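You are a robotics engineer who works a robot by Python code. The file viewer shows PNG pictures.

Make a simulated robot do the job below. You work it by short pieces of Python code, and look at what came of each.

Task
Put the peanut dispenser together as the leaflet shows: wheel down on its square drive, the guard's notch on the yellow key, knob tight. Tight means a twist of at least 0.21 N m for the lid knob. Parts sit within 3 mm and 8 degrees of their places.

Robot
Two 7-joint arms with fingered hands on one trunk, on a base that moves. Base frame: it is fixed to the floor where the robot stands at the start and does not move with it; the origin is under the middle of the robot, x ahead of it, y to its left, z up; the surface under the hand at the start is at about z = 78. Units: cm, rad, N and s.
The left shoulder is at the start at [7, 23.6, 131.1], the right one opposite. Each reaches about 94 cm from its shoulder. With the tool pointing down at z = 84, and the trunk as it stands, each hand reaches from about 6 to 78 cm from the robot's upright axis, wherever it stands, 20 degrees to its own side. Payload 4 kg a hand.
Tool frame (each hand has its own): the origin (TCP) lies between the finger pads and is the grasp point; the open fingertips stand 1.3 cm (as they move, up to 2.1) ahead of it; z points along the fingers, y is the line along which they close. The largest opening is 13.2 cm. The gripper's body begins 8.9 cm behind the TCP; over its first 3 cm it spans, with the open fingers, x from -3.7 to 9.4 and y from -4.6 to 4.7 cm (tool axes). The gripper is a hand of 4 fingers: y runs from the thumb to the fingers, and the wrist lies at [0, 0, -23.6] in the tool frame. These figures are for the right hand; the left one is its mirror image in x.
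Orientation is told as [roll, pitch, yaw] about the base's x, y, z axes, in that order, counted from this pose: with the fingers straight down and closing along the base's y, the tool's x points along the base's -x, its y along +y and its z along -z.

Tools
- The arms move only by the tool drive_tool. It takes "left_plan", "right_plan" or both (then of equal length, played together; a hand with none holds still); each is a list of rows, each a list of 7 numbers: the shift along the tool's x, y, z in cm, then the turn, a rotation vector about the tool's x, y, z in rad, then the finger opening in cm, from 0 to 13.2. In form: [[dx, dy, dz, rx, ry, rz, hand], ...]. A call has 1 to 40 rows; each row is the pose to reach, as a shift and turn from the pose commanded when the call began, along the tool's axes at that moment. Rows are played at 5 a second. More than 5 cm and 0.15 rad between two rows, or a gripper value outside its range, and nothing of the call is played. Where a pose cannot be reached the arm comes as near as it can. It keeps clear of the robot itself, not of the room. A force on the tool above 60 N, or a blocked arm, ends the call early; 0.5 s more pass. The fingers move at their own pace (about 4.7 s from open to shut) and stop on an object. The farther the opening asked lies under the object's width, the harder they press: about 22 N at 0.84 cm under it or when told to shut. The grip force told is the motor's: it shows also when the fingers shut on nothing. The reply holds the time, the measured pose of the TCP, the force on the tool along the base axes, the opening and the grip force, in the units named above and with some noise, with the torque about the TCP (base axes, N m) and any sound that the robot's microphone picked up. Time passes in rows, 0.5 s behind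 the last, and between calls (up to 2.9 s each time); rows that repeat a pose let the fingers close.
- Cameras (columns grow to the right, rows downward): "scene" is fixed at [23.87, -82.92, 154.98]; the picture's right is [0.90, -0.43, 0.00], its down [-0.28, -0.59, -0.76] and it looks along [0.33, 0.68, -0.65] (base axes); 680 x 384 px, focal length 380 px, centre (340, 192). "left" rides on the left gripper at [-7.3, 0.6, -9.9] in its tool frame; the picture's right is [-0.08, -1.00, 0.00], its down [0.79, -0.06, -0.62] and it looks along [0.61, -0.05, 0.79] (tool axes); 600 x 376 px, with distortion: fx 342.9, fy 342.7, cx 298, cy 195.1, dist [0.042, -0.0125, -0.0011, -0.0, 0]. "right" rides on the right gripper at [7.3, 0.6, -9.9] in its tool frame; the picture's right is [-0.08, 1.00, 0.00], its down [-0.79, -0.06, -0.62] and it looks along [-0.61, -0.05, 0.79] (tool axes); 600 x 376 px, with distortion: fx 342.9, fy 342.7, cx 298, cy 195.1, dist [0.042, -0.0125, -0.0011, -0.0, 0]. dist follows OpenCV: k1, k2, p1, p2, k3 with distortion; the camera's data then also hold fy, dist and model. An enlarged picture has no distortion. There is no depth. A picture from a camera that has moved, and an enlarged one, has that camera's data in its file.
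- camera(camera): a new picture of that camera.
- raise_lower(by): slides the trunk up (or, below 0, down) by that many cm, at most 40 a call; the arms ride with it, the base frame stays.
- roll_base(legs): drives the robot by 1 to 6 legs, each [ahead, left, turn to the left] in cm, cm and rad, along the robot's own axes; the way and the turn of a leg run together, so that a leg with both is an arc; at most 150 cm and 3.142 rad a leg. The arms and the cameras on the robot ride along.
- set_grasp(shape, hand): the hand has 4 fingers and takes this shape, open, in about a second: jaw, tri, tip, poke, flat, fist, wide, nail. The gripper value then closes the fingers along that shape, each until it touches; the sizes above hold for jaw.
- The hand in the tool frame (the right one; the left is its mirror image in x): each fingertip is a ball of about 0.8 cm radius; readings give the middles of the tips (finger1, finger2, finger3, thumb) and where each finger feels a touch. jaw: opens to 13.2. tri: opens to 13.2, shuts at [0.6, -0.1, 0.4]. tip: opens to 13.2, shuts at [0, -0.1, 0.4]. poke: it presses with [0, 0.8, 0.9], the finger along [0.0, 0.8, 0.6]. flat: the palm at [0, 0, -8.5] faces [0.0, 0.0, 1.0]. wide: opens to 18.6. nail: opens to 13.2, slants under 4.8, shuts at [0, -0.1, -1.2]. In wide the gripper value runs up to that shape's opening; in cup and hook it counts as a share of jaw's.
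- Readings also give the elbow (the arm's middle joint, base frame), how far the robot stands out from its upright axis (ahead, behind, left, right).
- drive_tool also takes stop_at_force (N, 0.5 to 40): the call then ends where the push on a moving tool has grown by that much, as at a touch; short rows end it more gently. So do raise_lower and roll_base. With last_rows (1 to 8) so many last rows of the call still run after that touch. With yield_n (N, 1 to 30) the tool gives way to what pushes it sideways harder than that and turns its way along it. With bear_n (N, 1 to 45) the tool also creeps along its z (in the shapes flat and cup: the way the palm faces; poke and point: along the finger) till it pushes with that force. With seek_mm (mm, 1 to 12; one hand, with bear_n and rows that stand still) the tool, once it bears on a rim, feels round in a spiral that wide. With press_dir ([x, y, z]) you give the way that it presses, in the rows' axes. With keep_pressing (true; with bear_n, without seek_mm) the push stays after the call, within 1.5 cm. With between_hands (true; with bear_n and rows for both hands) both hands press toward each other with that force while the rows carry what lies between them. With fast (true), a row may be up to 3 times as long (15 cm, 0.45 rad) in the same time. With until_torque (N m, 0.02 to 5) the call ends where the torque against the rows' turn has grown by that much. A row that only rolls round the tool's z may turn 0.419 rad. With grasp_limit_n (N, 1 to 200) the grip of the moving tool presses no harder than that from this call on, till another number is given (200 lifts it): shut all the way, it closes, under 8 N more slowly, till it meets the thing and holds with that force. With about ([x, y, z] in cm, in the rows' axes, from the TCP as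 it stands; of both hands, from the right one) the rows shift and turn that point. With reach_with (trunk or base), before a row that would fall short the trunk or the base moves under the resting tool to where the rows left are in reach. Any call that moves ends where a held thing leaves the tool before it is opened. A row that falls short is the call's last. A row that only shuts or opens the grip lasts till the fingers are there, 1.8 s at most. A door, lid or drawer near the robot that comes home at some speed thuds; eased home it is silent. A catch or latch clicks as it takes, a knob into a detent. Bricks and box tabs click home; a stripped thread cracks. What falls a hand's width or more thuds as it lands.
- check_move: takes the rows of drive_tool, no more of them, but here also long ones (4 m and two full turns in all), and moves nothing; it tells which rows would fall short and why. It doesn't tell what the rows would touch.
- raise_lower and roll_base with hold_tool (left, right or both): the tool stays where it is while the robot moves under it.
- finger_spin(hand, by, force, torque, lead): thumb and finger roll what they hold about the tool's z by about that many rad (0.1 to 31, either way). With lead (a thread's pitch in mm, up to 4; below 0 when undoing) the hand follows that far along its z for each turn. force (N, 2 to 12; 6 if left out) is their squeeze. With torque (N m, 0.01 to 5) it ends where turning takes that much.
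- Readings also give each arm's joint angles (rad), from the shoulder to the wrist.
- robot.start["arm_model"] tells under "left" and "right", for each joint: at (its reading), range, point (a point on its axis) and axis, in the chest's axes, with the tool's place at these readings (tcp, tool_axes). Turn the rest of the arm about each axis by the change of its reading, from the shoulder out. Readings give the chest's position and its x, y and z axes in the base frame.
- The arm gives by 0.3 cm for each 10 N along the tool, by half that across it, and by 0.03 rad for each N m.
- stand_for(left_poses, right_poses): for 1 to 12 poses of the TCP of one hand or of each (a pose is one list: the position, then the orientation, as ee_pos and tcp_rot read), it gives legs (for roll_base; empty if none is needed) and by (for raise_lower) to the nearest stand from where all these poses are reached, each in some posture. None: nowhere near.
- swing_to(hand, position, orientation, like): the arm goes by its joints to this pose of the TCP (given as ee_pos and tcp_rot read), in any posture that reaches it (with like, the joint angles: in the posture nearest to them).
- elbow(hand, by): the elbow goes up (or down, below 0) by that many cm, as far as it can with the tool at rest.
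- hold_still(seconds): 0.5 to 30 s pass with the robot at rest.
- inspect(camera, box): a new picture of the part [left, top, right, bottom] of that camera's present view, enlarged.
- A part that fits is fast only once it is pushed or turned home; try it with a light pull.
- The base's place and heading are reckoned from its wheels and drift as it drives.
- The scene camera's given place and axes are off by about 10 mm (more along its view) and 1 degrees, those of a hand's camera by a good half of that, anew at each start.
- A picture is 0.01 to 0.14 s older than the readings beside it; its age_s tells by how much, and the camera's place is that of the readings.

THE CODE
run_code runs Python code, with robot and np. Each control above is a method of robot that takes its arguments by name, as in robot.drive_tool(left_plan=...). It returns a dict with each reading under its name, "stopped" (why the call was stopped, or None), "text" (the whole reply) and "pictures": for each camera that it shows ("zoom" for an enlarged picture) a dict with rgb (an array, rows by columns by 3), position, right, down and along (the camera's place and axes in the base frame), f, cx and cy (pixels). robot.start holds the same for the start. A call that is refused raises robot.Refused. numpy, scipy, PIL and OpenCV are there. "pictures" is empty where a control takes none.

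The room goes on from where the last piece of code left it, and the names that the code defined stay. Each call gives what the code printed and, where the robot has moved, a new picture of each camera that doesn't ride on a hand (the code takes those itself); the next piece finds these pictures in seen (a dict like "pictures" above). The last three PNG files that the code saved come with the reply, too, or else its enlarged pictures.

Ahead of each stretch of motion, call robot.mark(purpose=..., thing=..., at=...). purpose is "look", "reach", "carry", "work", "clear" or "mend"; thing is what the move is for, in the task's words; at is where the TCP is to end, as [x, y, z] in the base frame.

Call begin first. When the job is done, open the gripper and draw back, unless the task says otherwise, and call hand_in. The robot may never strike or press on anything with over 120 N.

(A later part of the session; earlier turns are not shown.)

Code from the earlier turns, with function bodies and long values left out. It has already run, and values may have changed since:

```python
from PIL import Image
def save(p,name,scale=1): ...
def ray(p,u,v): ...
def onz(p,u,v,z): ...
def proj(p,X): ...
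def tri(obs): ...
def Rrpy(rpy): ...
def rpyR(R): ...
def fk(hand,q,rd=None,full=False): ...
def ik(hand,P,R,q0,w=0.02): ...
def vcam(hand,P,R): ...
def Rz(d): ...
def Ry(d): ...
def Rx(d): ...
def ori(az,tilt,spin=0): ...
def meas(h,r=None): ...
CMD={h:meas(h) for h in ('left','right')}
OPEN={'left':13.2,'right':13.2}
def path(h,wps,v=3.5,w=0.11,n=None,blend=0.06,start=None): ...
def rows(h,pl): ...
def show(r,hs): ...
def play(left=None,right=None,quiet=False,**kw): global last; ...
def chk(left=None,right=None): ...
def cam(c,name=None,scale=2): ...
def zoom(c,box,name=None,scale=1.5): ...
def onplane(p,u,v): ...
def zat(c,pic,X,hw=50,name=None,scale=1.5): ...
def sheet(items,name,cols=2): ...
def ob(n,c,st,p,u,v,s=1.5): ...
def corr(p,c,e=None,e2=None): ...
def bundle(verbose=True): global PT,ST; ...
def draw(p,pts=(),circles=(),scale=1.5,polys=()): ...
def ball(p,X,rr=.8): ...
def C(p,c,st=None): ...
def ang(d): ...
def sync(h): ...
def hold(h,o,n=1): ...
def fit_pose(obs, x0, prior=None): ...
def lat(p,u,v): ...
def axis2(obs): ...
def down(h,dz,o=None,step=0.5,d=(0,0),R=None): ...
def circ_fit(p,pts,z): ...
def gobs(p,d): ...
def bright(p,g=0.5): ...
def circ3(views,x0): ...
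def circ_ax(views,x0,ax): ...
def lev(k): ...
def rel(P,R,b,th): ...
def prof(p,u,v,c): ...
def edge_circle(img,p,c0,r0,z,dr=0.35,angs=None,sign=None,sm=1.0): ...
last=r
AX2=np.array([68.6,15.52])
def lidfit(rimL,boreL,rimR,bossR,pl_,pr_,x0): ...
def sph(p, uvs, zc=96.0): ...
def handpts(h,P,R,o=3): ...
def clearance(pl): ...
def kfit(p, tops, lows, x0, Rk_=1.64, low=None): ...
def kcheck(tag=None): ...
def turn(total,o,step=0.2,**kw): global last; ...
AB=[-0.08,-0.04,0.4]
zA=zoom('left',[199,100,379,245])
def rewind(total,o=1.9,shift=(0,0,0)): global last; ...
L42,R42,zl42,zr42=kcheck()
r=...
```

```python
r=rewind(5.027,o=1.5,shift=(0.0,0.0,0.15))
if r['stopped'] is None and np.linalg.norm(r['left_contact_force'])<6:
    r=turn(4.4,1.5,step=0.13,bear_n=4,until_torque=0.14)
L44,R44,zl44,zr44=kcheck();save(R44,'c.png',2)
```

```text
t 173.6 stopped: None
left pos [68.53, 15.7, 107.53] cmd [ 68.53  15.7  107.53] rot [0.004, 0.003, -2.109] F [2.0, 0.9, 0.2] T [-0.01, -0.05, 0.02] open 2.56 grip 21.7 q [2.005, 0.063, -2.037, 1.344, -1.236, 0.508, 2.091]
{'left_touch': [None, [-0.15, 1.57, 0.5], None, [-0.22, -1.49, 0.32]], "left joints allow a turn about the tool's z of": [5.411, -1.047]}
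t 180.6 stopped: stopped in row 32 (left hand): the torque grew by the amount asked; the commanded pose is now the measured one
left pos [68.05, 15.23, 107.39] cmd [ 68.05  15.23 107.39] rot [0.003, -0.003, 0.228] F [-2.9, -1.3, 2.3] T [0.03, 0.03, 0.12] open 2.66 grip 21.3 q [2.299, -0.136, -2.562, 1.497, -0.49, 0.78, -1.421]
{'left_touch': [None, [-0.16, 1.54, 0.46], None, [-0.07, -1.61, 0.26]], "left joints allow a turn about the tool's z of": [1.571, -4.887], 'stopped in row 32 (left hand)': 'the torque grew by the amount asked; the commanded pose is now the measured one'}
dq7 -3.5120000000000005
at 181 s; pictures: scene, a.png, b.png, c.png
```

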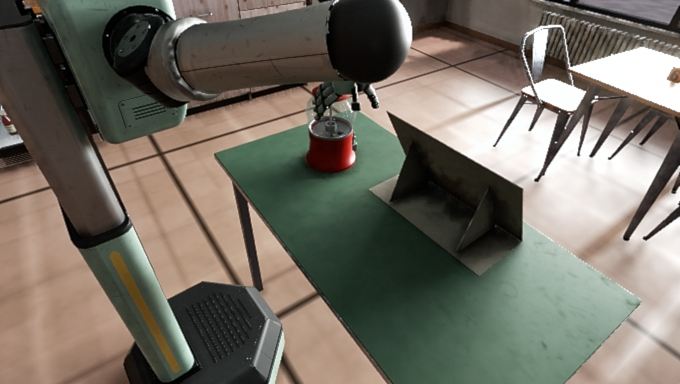

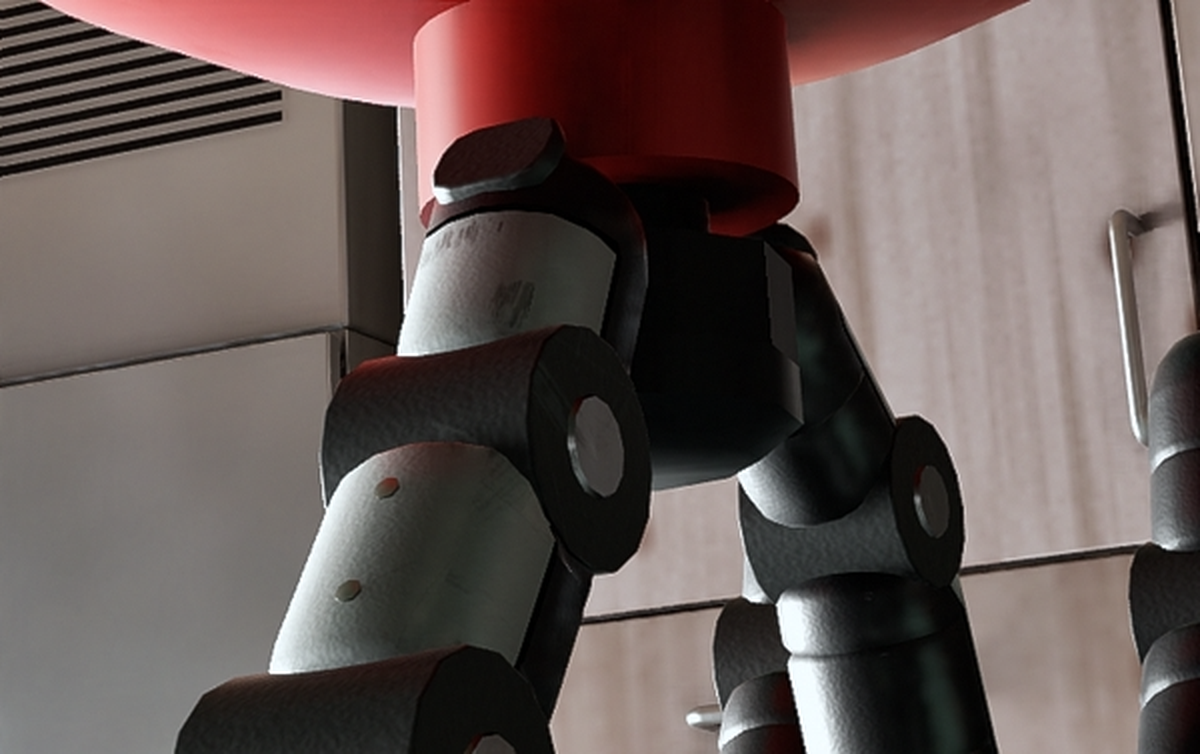

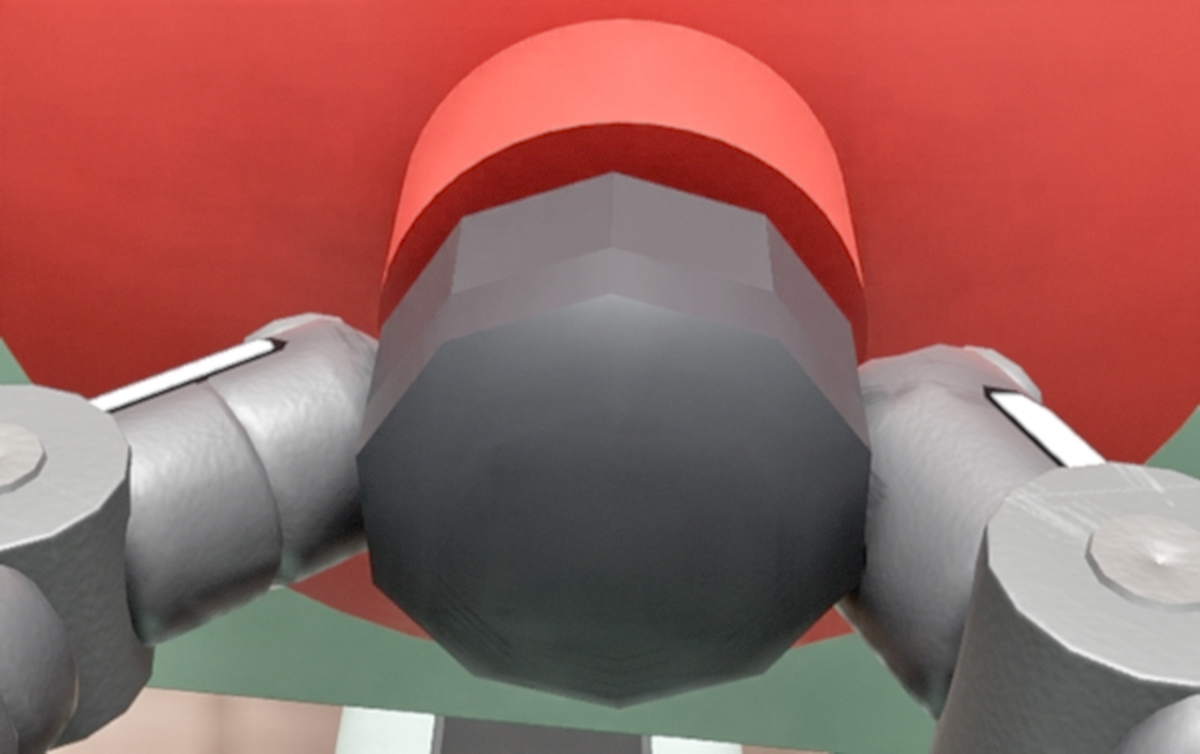

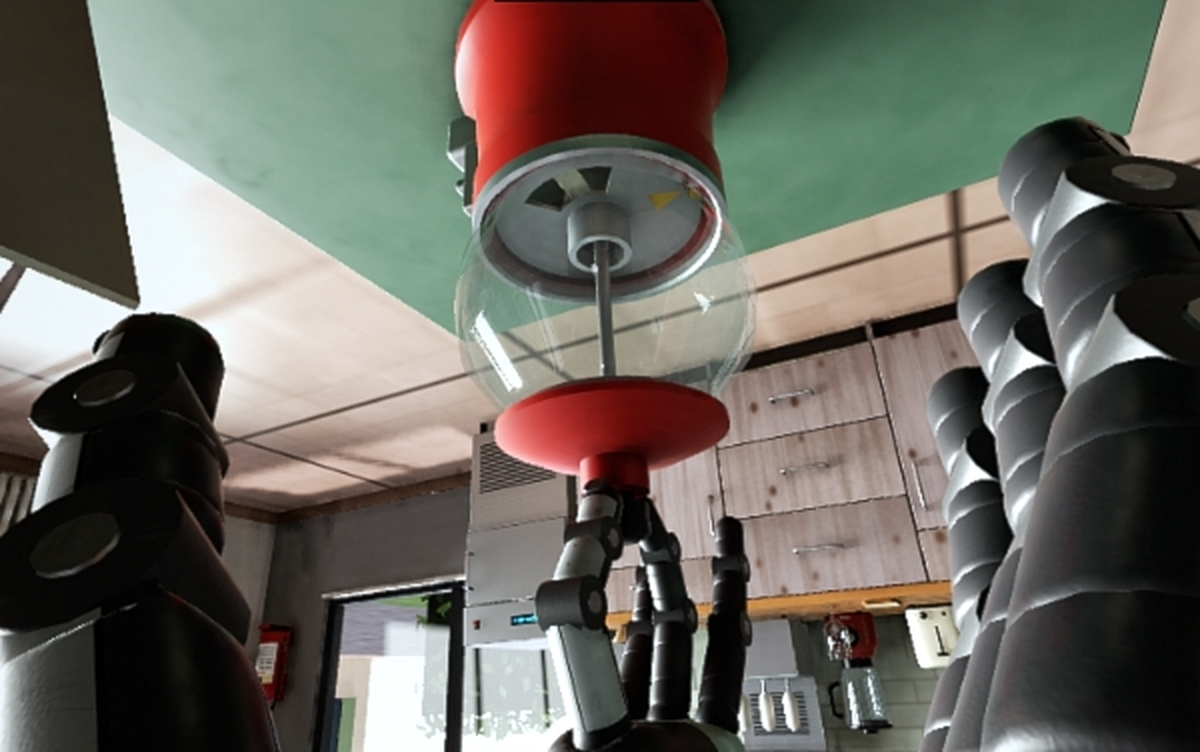

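```python
r=turn(0.6,1.5,step=0.04,bear_n=5,until_torque=0.17)
L45,R45,zl45,zr45=kcheck();save(R45,'c.png',2)
print([k for k in r if 'sound' in k or 'heard' in k])
```

```text
t 183.3 stopped: stopped in row 6 (left hand): the torque grew by the amount asked; the commanded pose is now the measured one
left pos [68.03, 15.38, 107.3] cmd [ 68.03  15.38 107.3 ] rot [0.008, -0.001, 0.053] F [-3.0, -0.6, 2.0] T [0.06, 0.04, 0.2] open 2.67 grip 21.6 q [2.304, -0.145, -2.571, 1.503, -0.482, 0.78, -1.587]
{'left_touch': [None, [-0.21, 1.55, 0.43], None, [-0.09, -1.56, 0.23]], "left joints allow a turn about the tool's z of": [1.396, -5.061], 'stopped in row 6 (left hand)': 'the torque grew by the amount asked; the commanded pose is now the measured one'}
dq7 -0.16599999999999993
[]
at 183 s; pictures: scene, a.png, b.png, c.png
```

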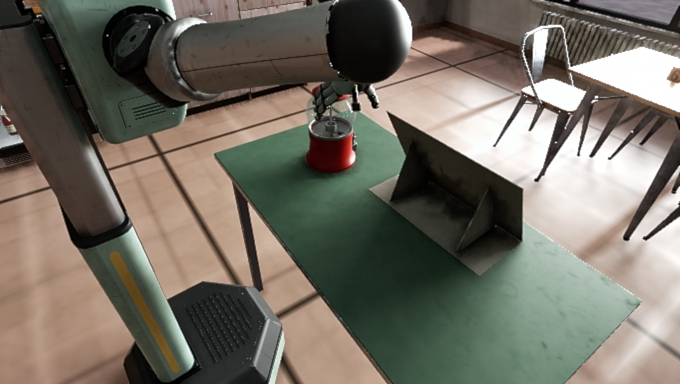

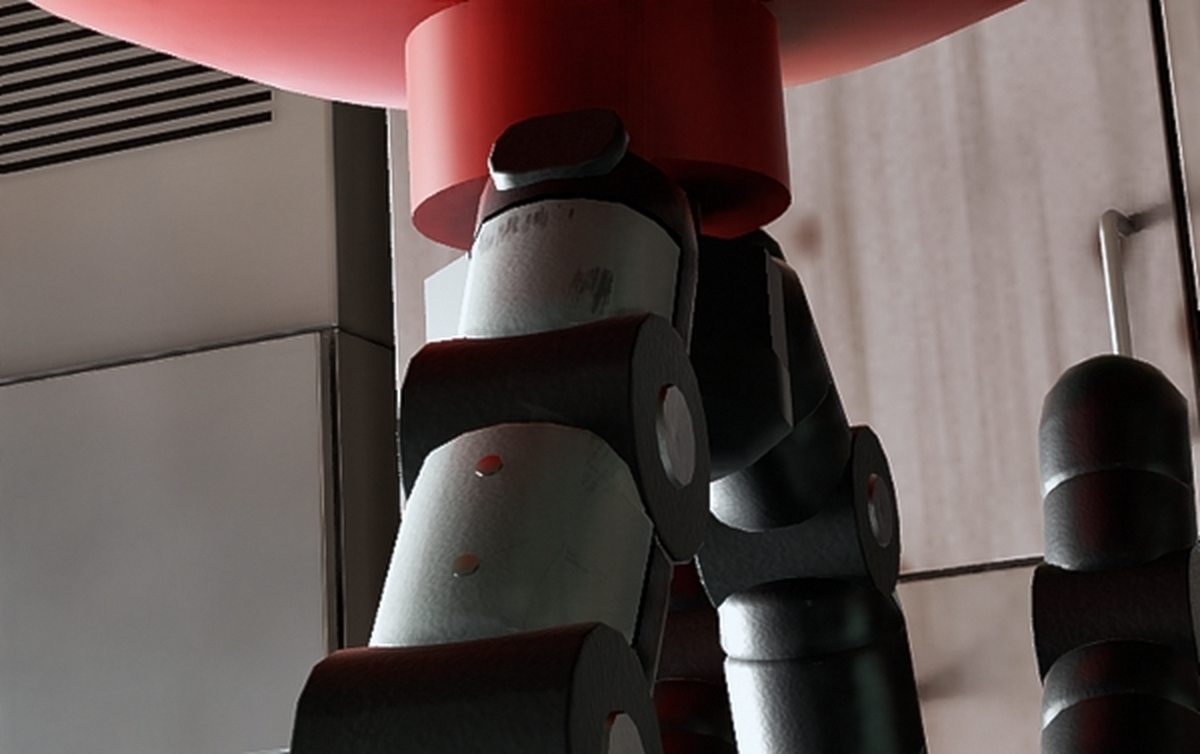

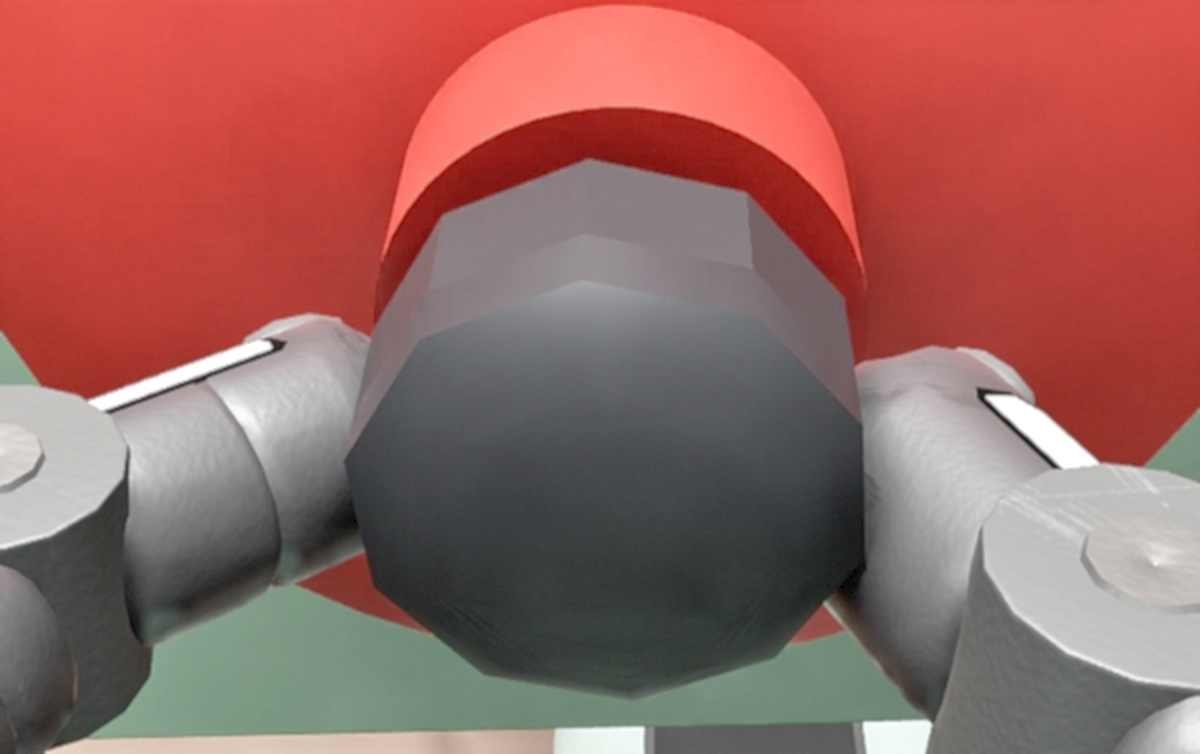

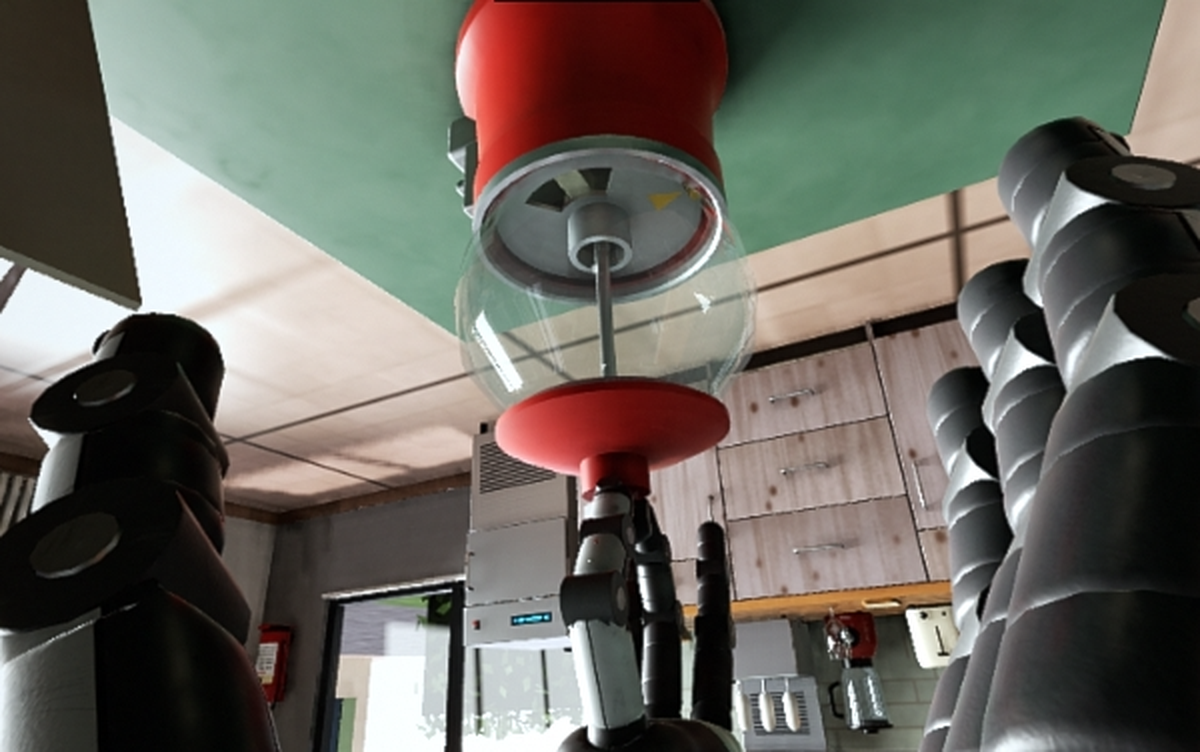

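```python
r=turn(0.25,1.5,step=0.025,bear_n=5,until_torque=0.14)
L46,R46,zl46,zr46=kcheck();save(R46,'c.png',2)
print(r['text'][-500:])
```

```text
t 186.8 stopped: stopped in row 7 (left hand): the torque grew by the amount asked; the commanded pose is now the measured one
left pos [67.98, 15.39, 107.31] cmd [ 67.98  15.39 107.31] rot [0.012, 0.004, -0.089] F [-2.3, 0.1, 0.7] T [0.09, 0.01, 0.28] open 2.67 grip 22.1 q [2.306, -0.147, -2.571, 1.504, -0.483, 0.784, -1.726]
{'left_touch': [None, [-0.27, 1.5, 0.37], None, [-0.05, -1.41, 0.27]], "left joints allow a turn about the tool's z of": [1.222, -5.236], 'stopped in row 7 (left hand)': 'the torque grew by the amount asked; the commanded pose is now the measured one'}
dq7 -0.139
114, -2.133, 2.22, -0.927, 0.222, 0.065]
right_elbow: [44.86, -44.87, 140.13]
left joints allow a turn about the tool's z of: [1.222, -5.236]
trunk travel left (down, up): [-79.1, 14.9]
robot x, y, heading: [11.01, 3.0, 0.215]
stands out: [67.8, 28.8, 29.9, 61.5]
chest position: [12.1, 2.72, 131.14]
chest axes: [[0.9776, 0.2105, -0.003], [-0.2105, 0.9776, 0.0015], [0.0033, -0.0008, 1.0]]
stopped in row 7 (left hand): the torque grew by the amount asked; the commanded pose is now the measured one
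at 187 s; pictures: scene, a.png, b.png, c.png
```

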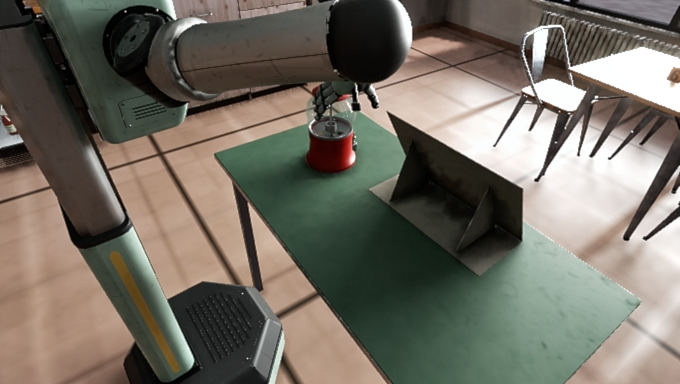

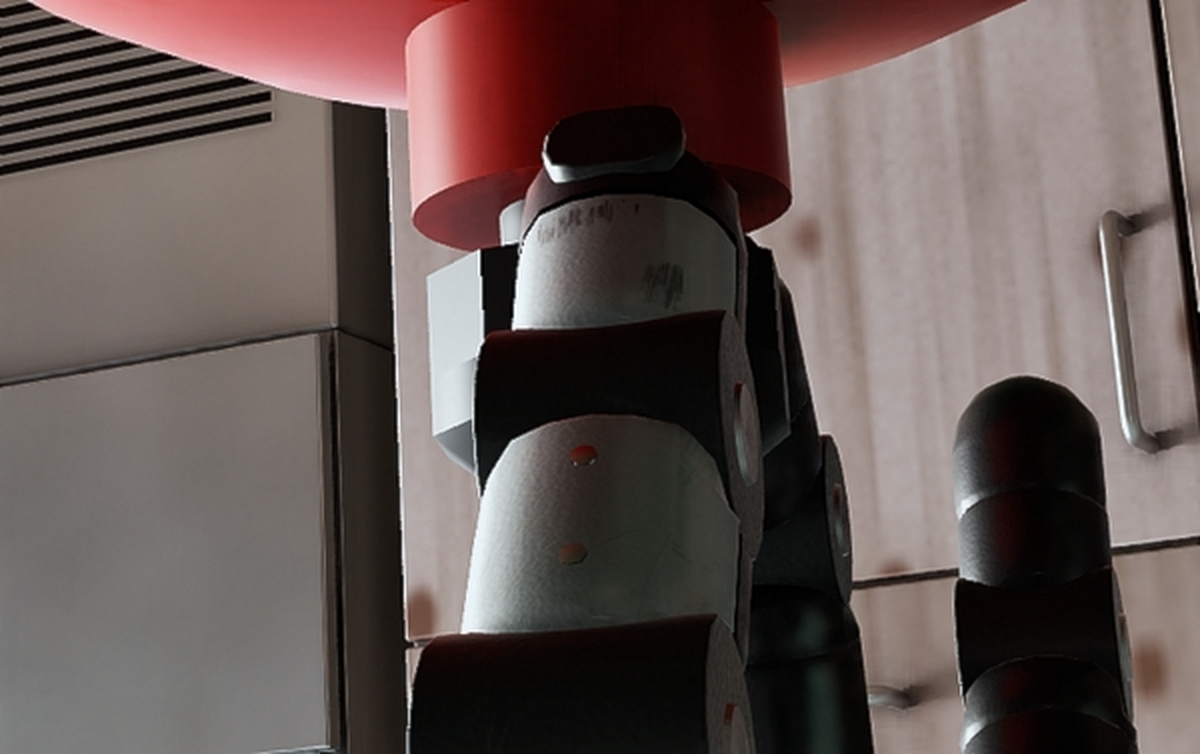

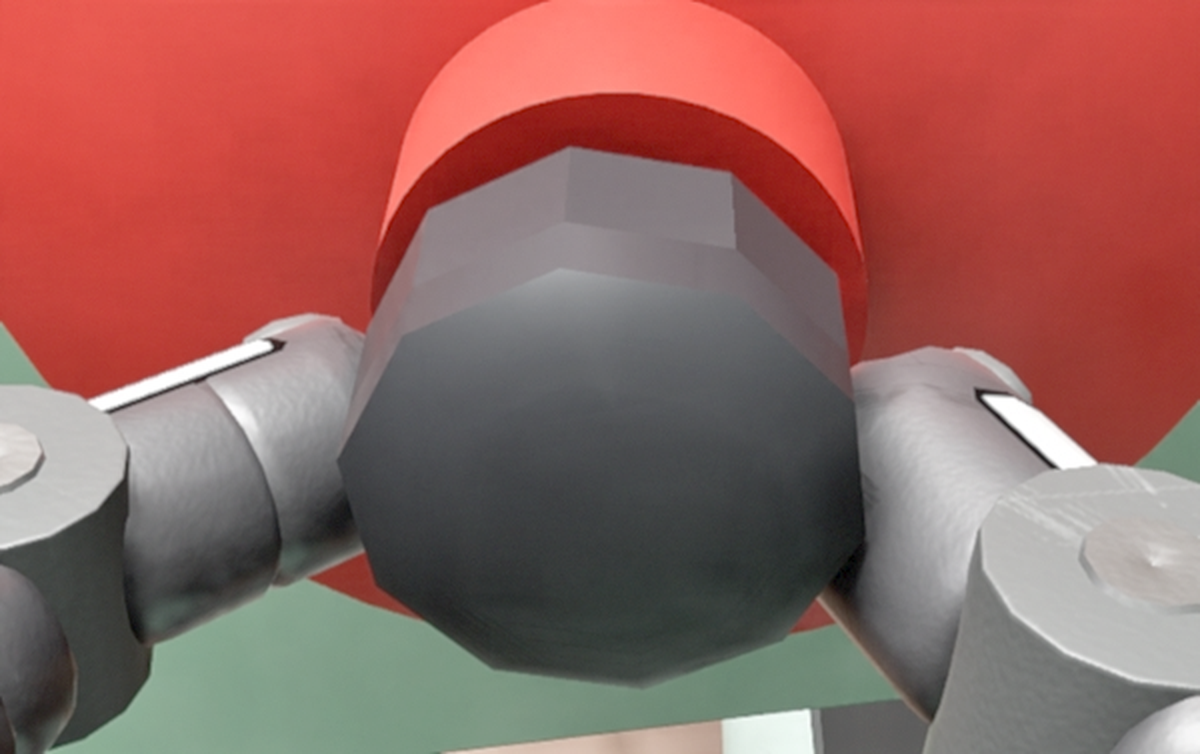

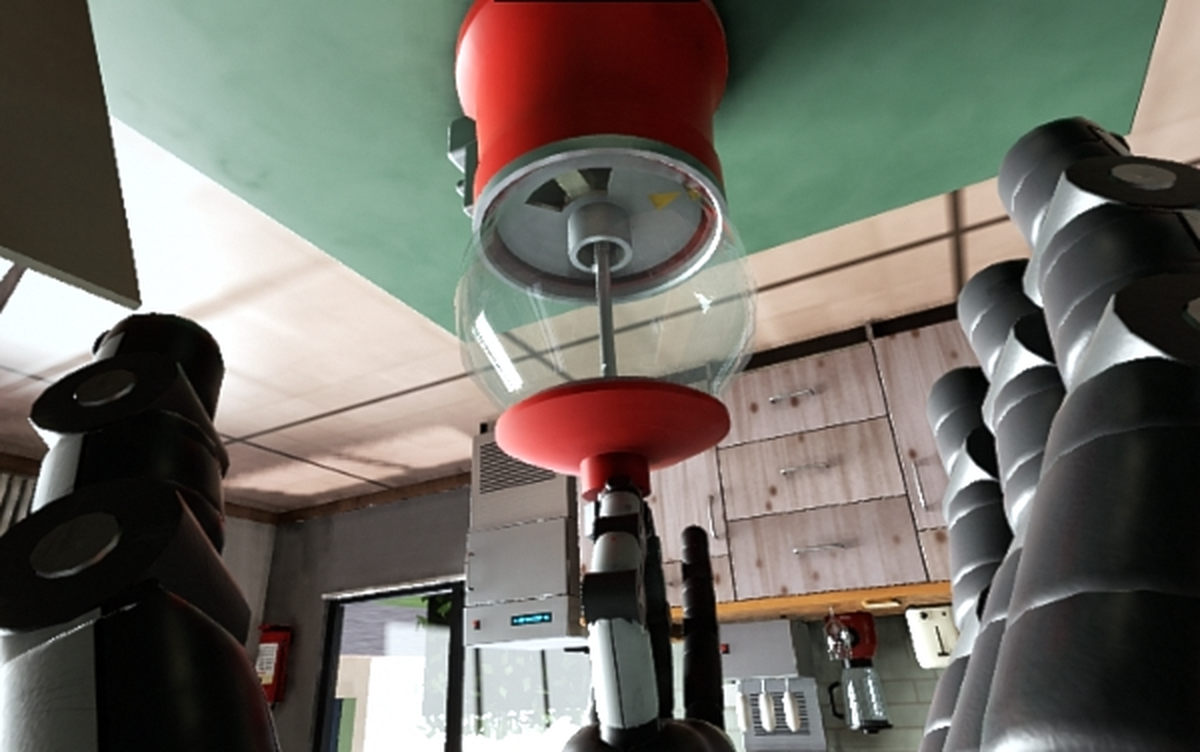

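```python
P0,R0c=CMD['left'];Pe=np.array([56,26,117.])
robot.mark(purpose='clear',thing='knob',at=list(Pe))
OPEN['left']=5.2
pl=[(P0,R0c,5.2)]+path('left',[(P0+[0,0,5.5],R0c,7),(Pe,ori(15,0),13.2)],v=2.5,blend=0.06)
r=play(left=pl)
Rf=cam('right');Sf=cam('scene')
zf1=zat('right',C(Rf,'right'),[*AX2,105],80);zf2=zat('right',C(Rf,'right'),[*AX2,90.5],75);zf3=zat('scene',Sf,[*AX2,94],110,'c.png',1.5)
for p,n in ((zf1,'a.png'),(zf2,'b.png')): Image.fromarray(np.asarray(bright(p,.8)['rgb'])[::-1,::-1]).resize((1200,752),Image.LANCZOS).save(n)
```

```text
t 190.9 stopped: None
left pos [55.89, 26.26, 116.86] cmd [ 56.  26. 117.] rot [-0.001, -0.009, 0.252] F [0.3, -0.5, -0.1] T [-0.02, -0.02, -0.01] open 10.35 grip 0.1 q [2.463, 0.44, -2.211, 1.96, -1.08, 0.644, -1.677]
{"left joints allow a turn about the tool's z of": [1.396, -4.712]}
at 191 s; pictures: scene, c.png, a.png, b.png
```

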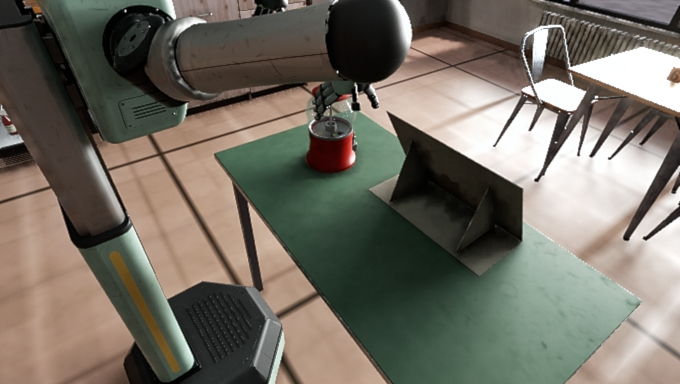

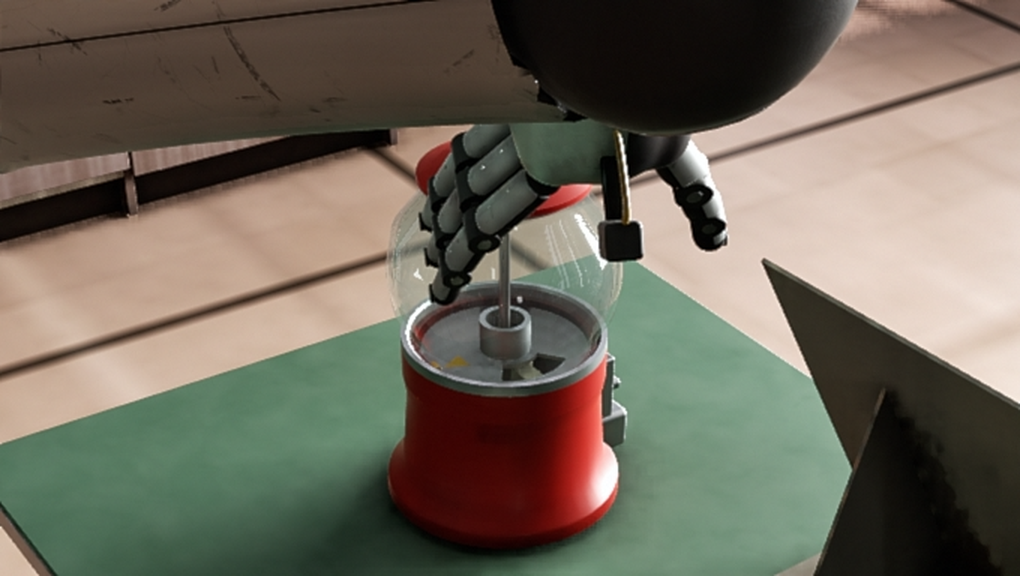

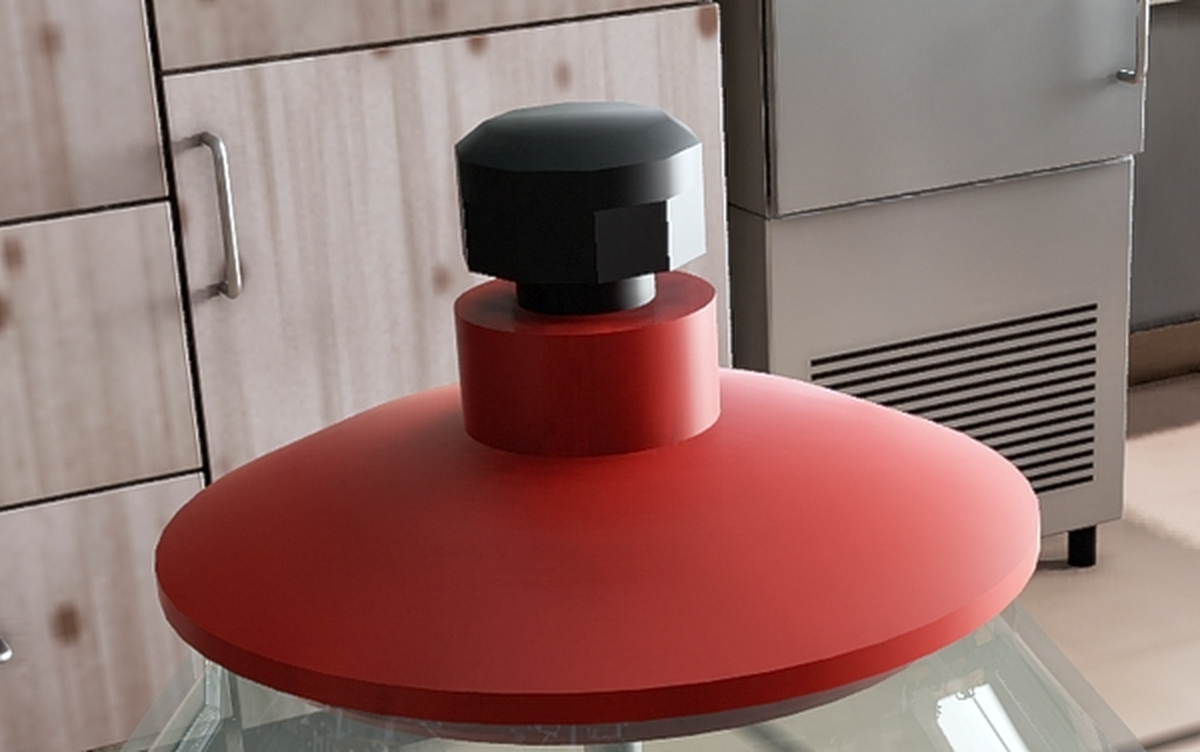

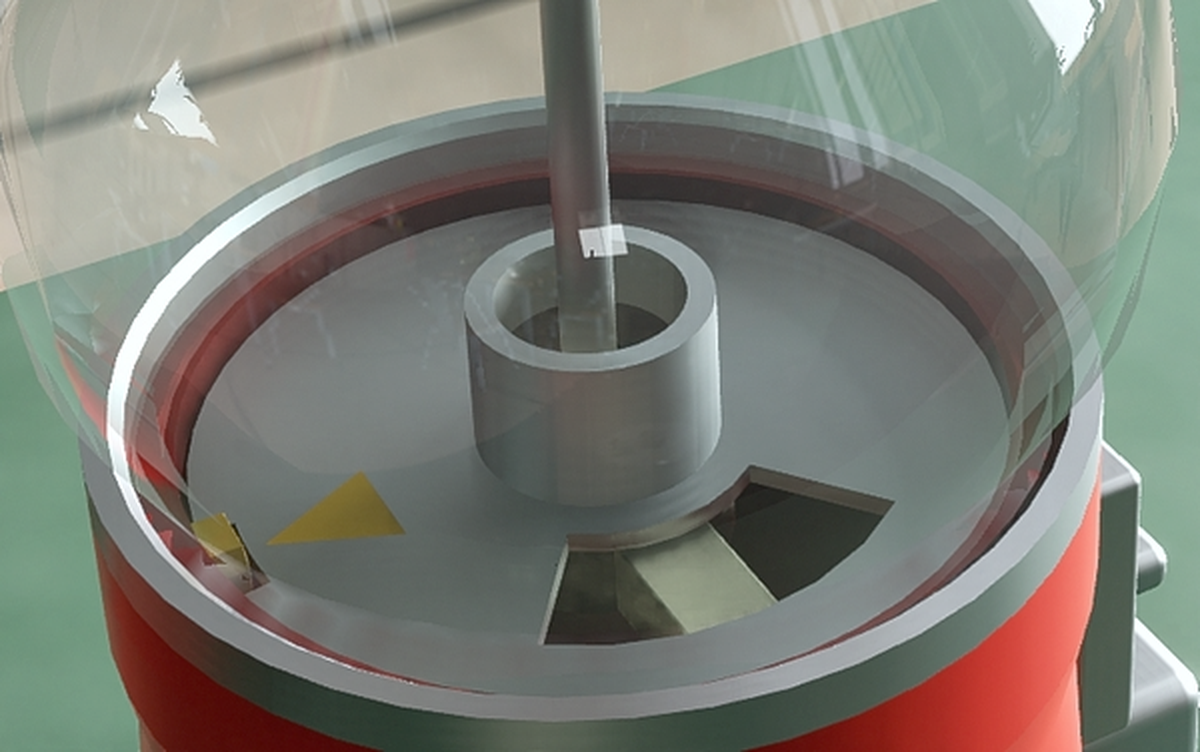

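Request:
hand_in()

```text
Handed in.
```

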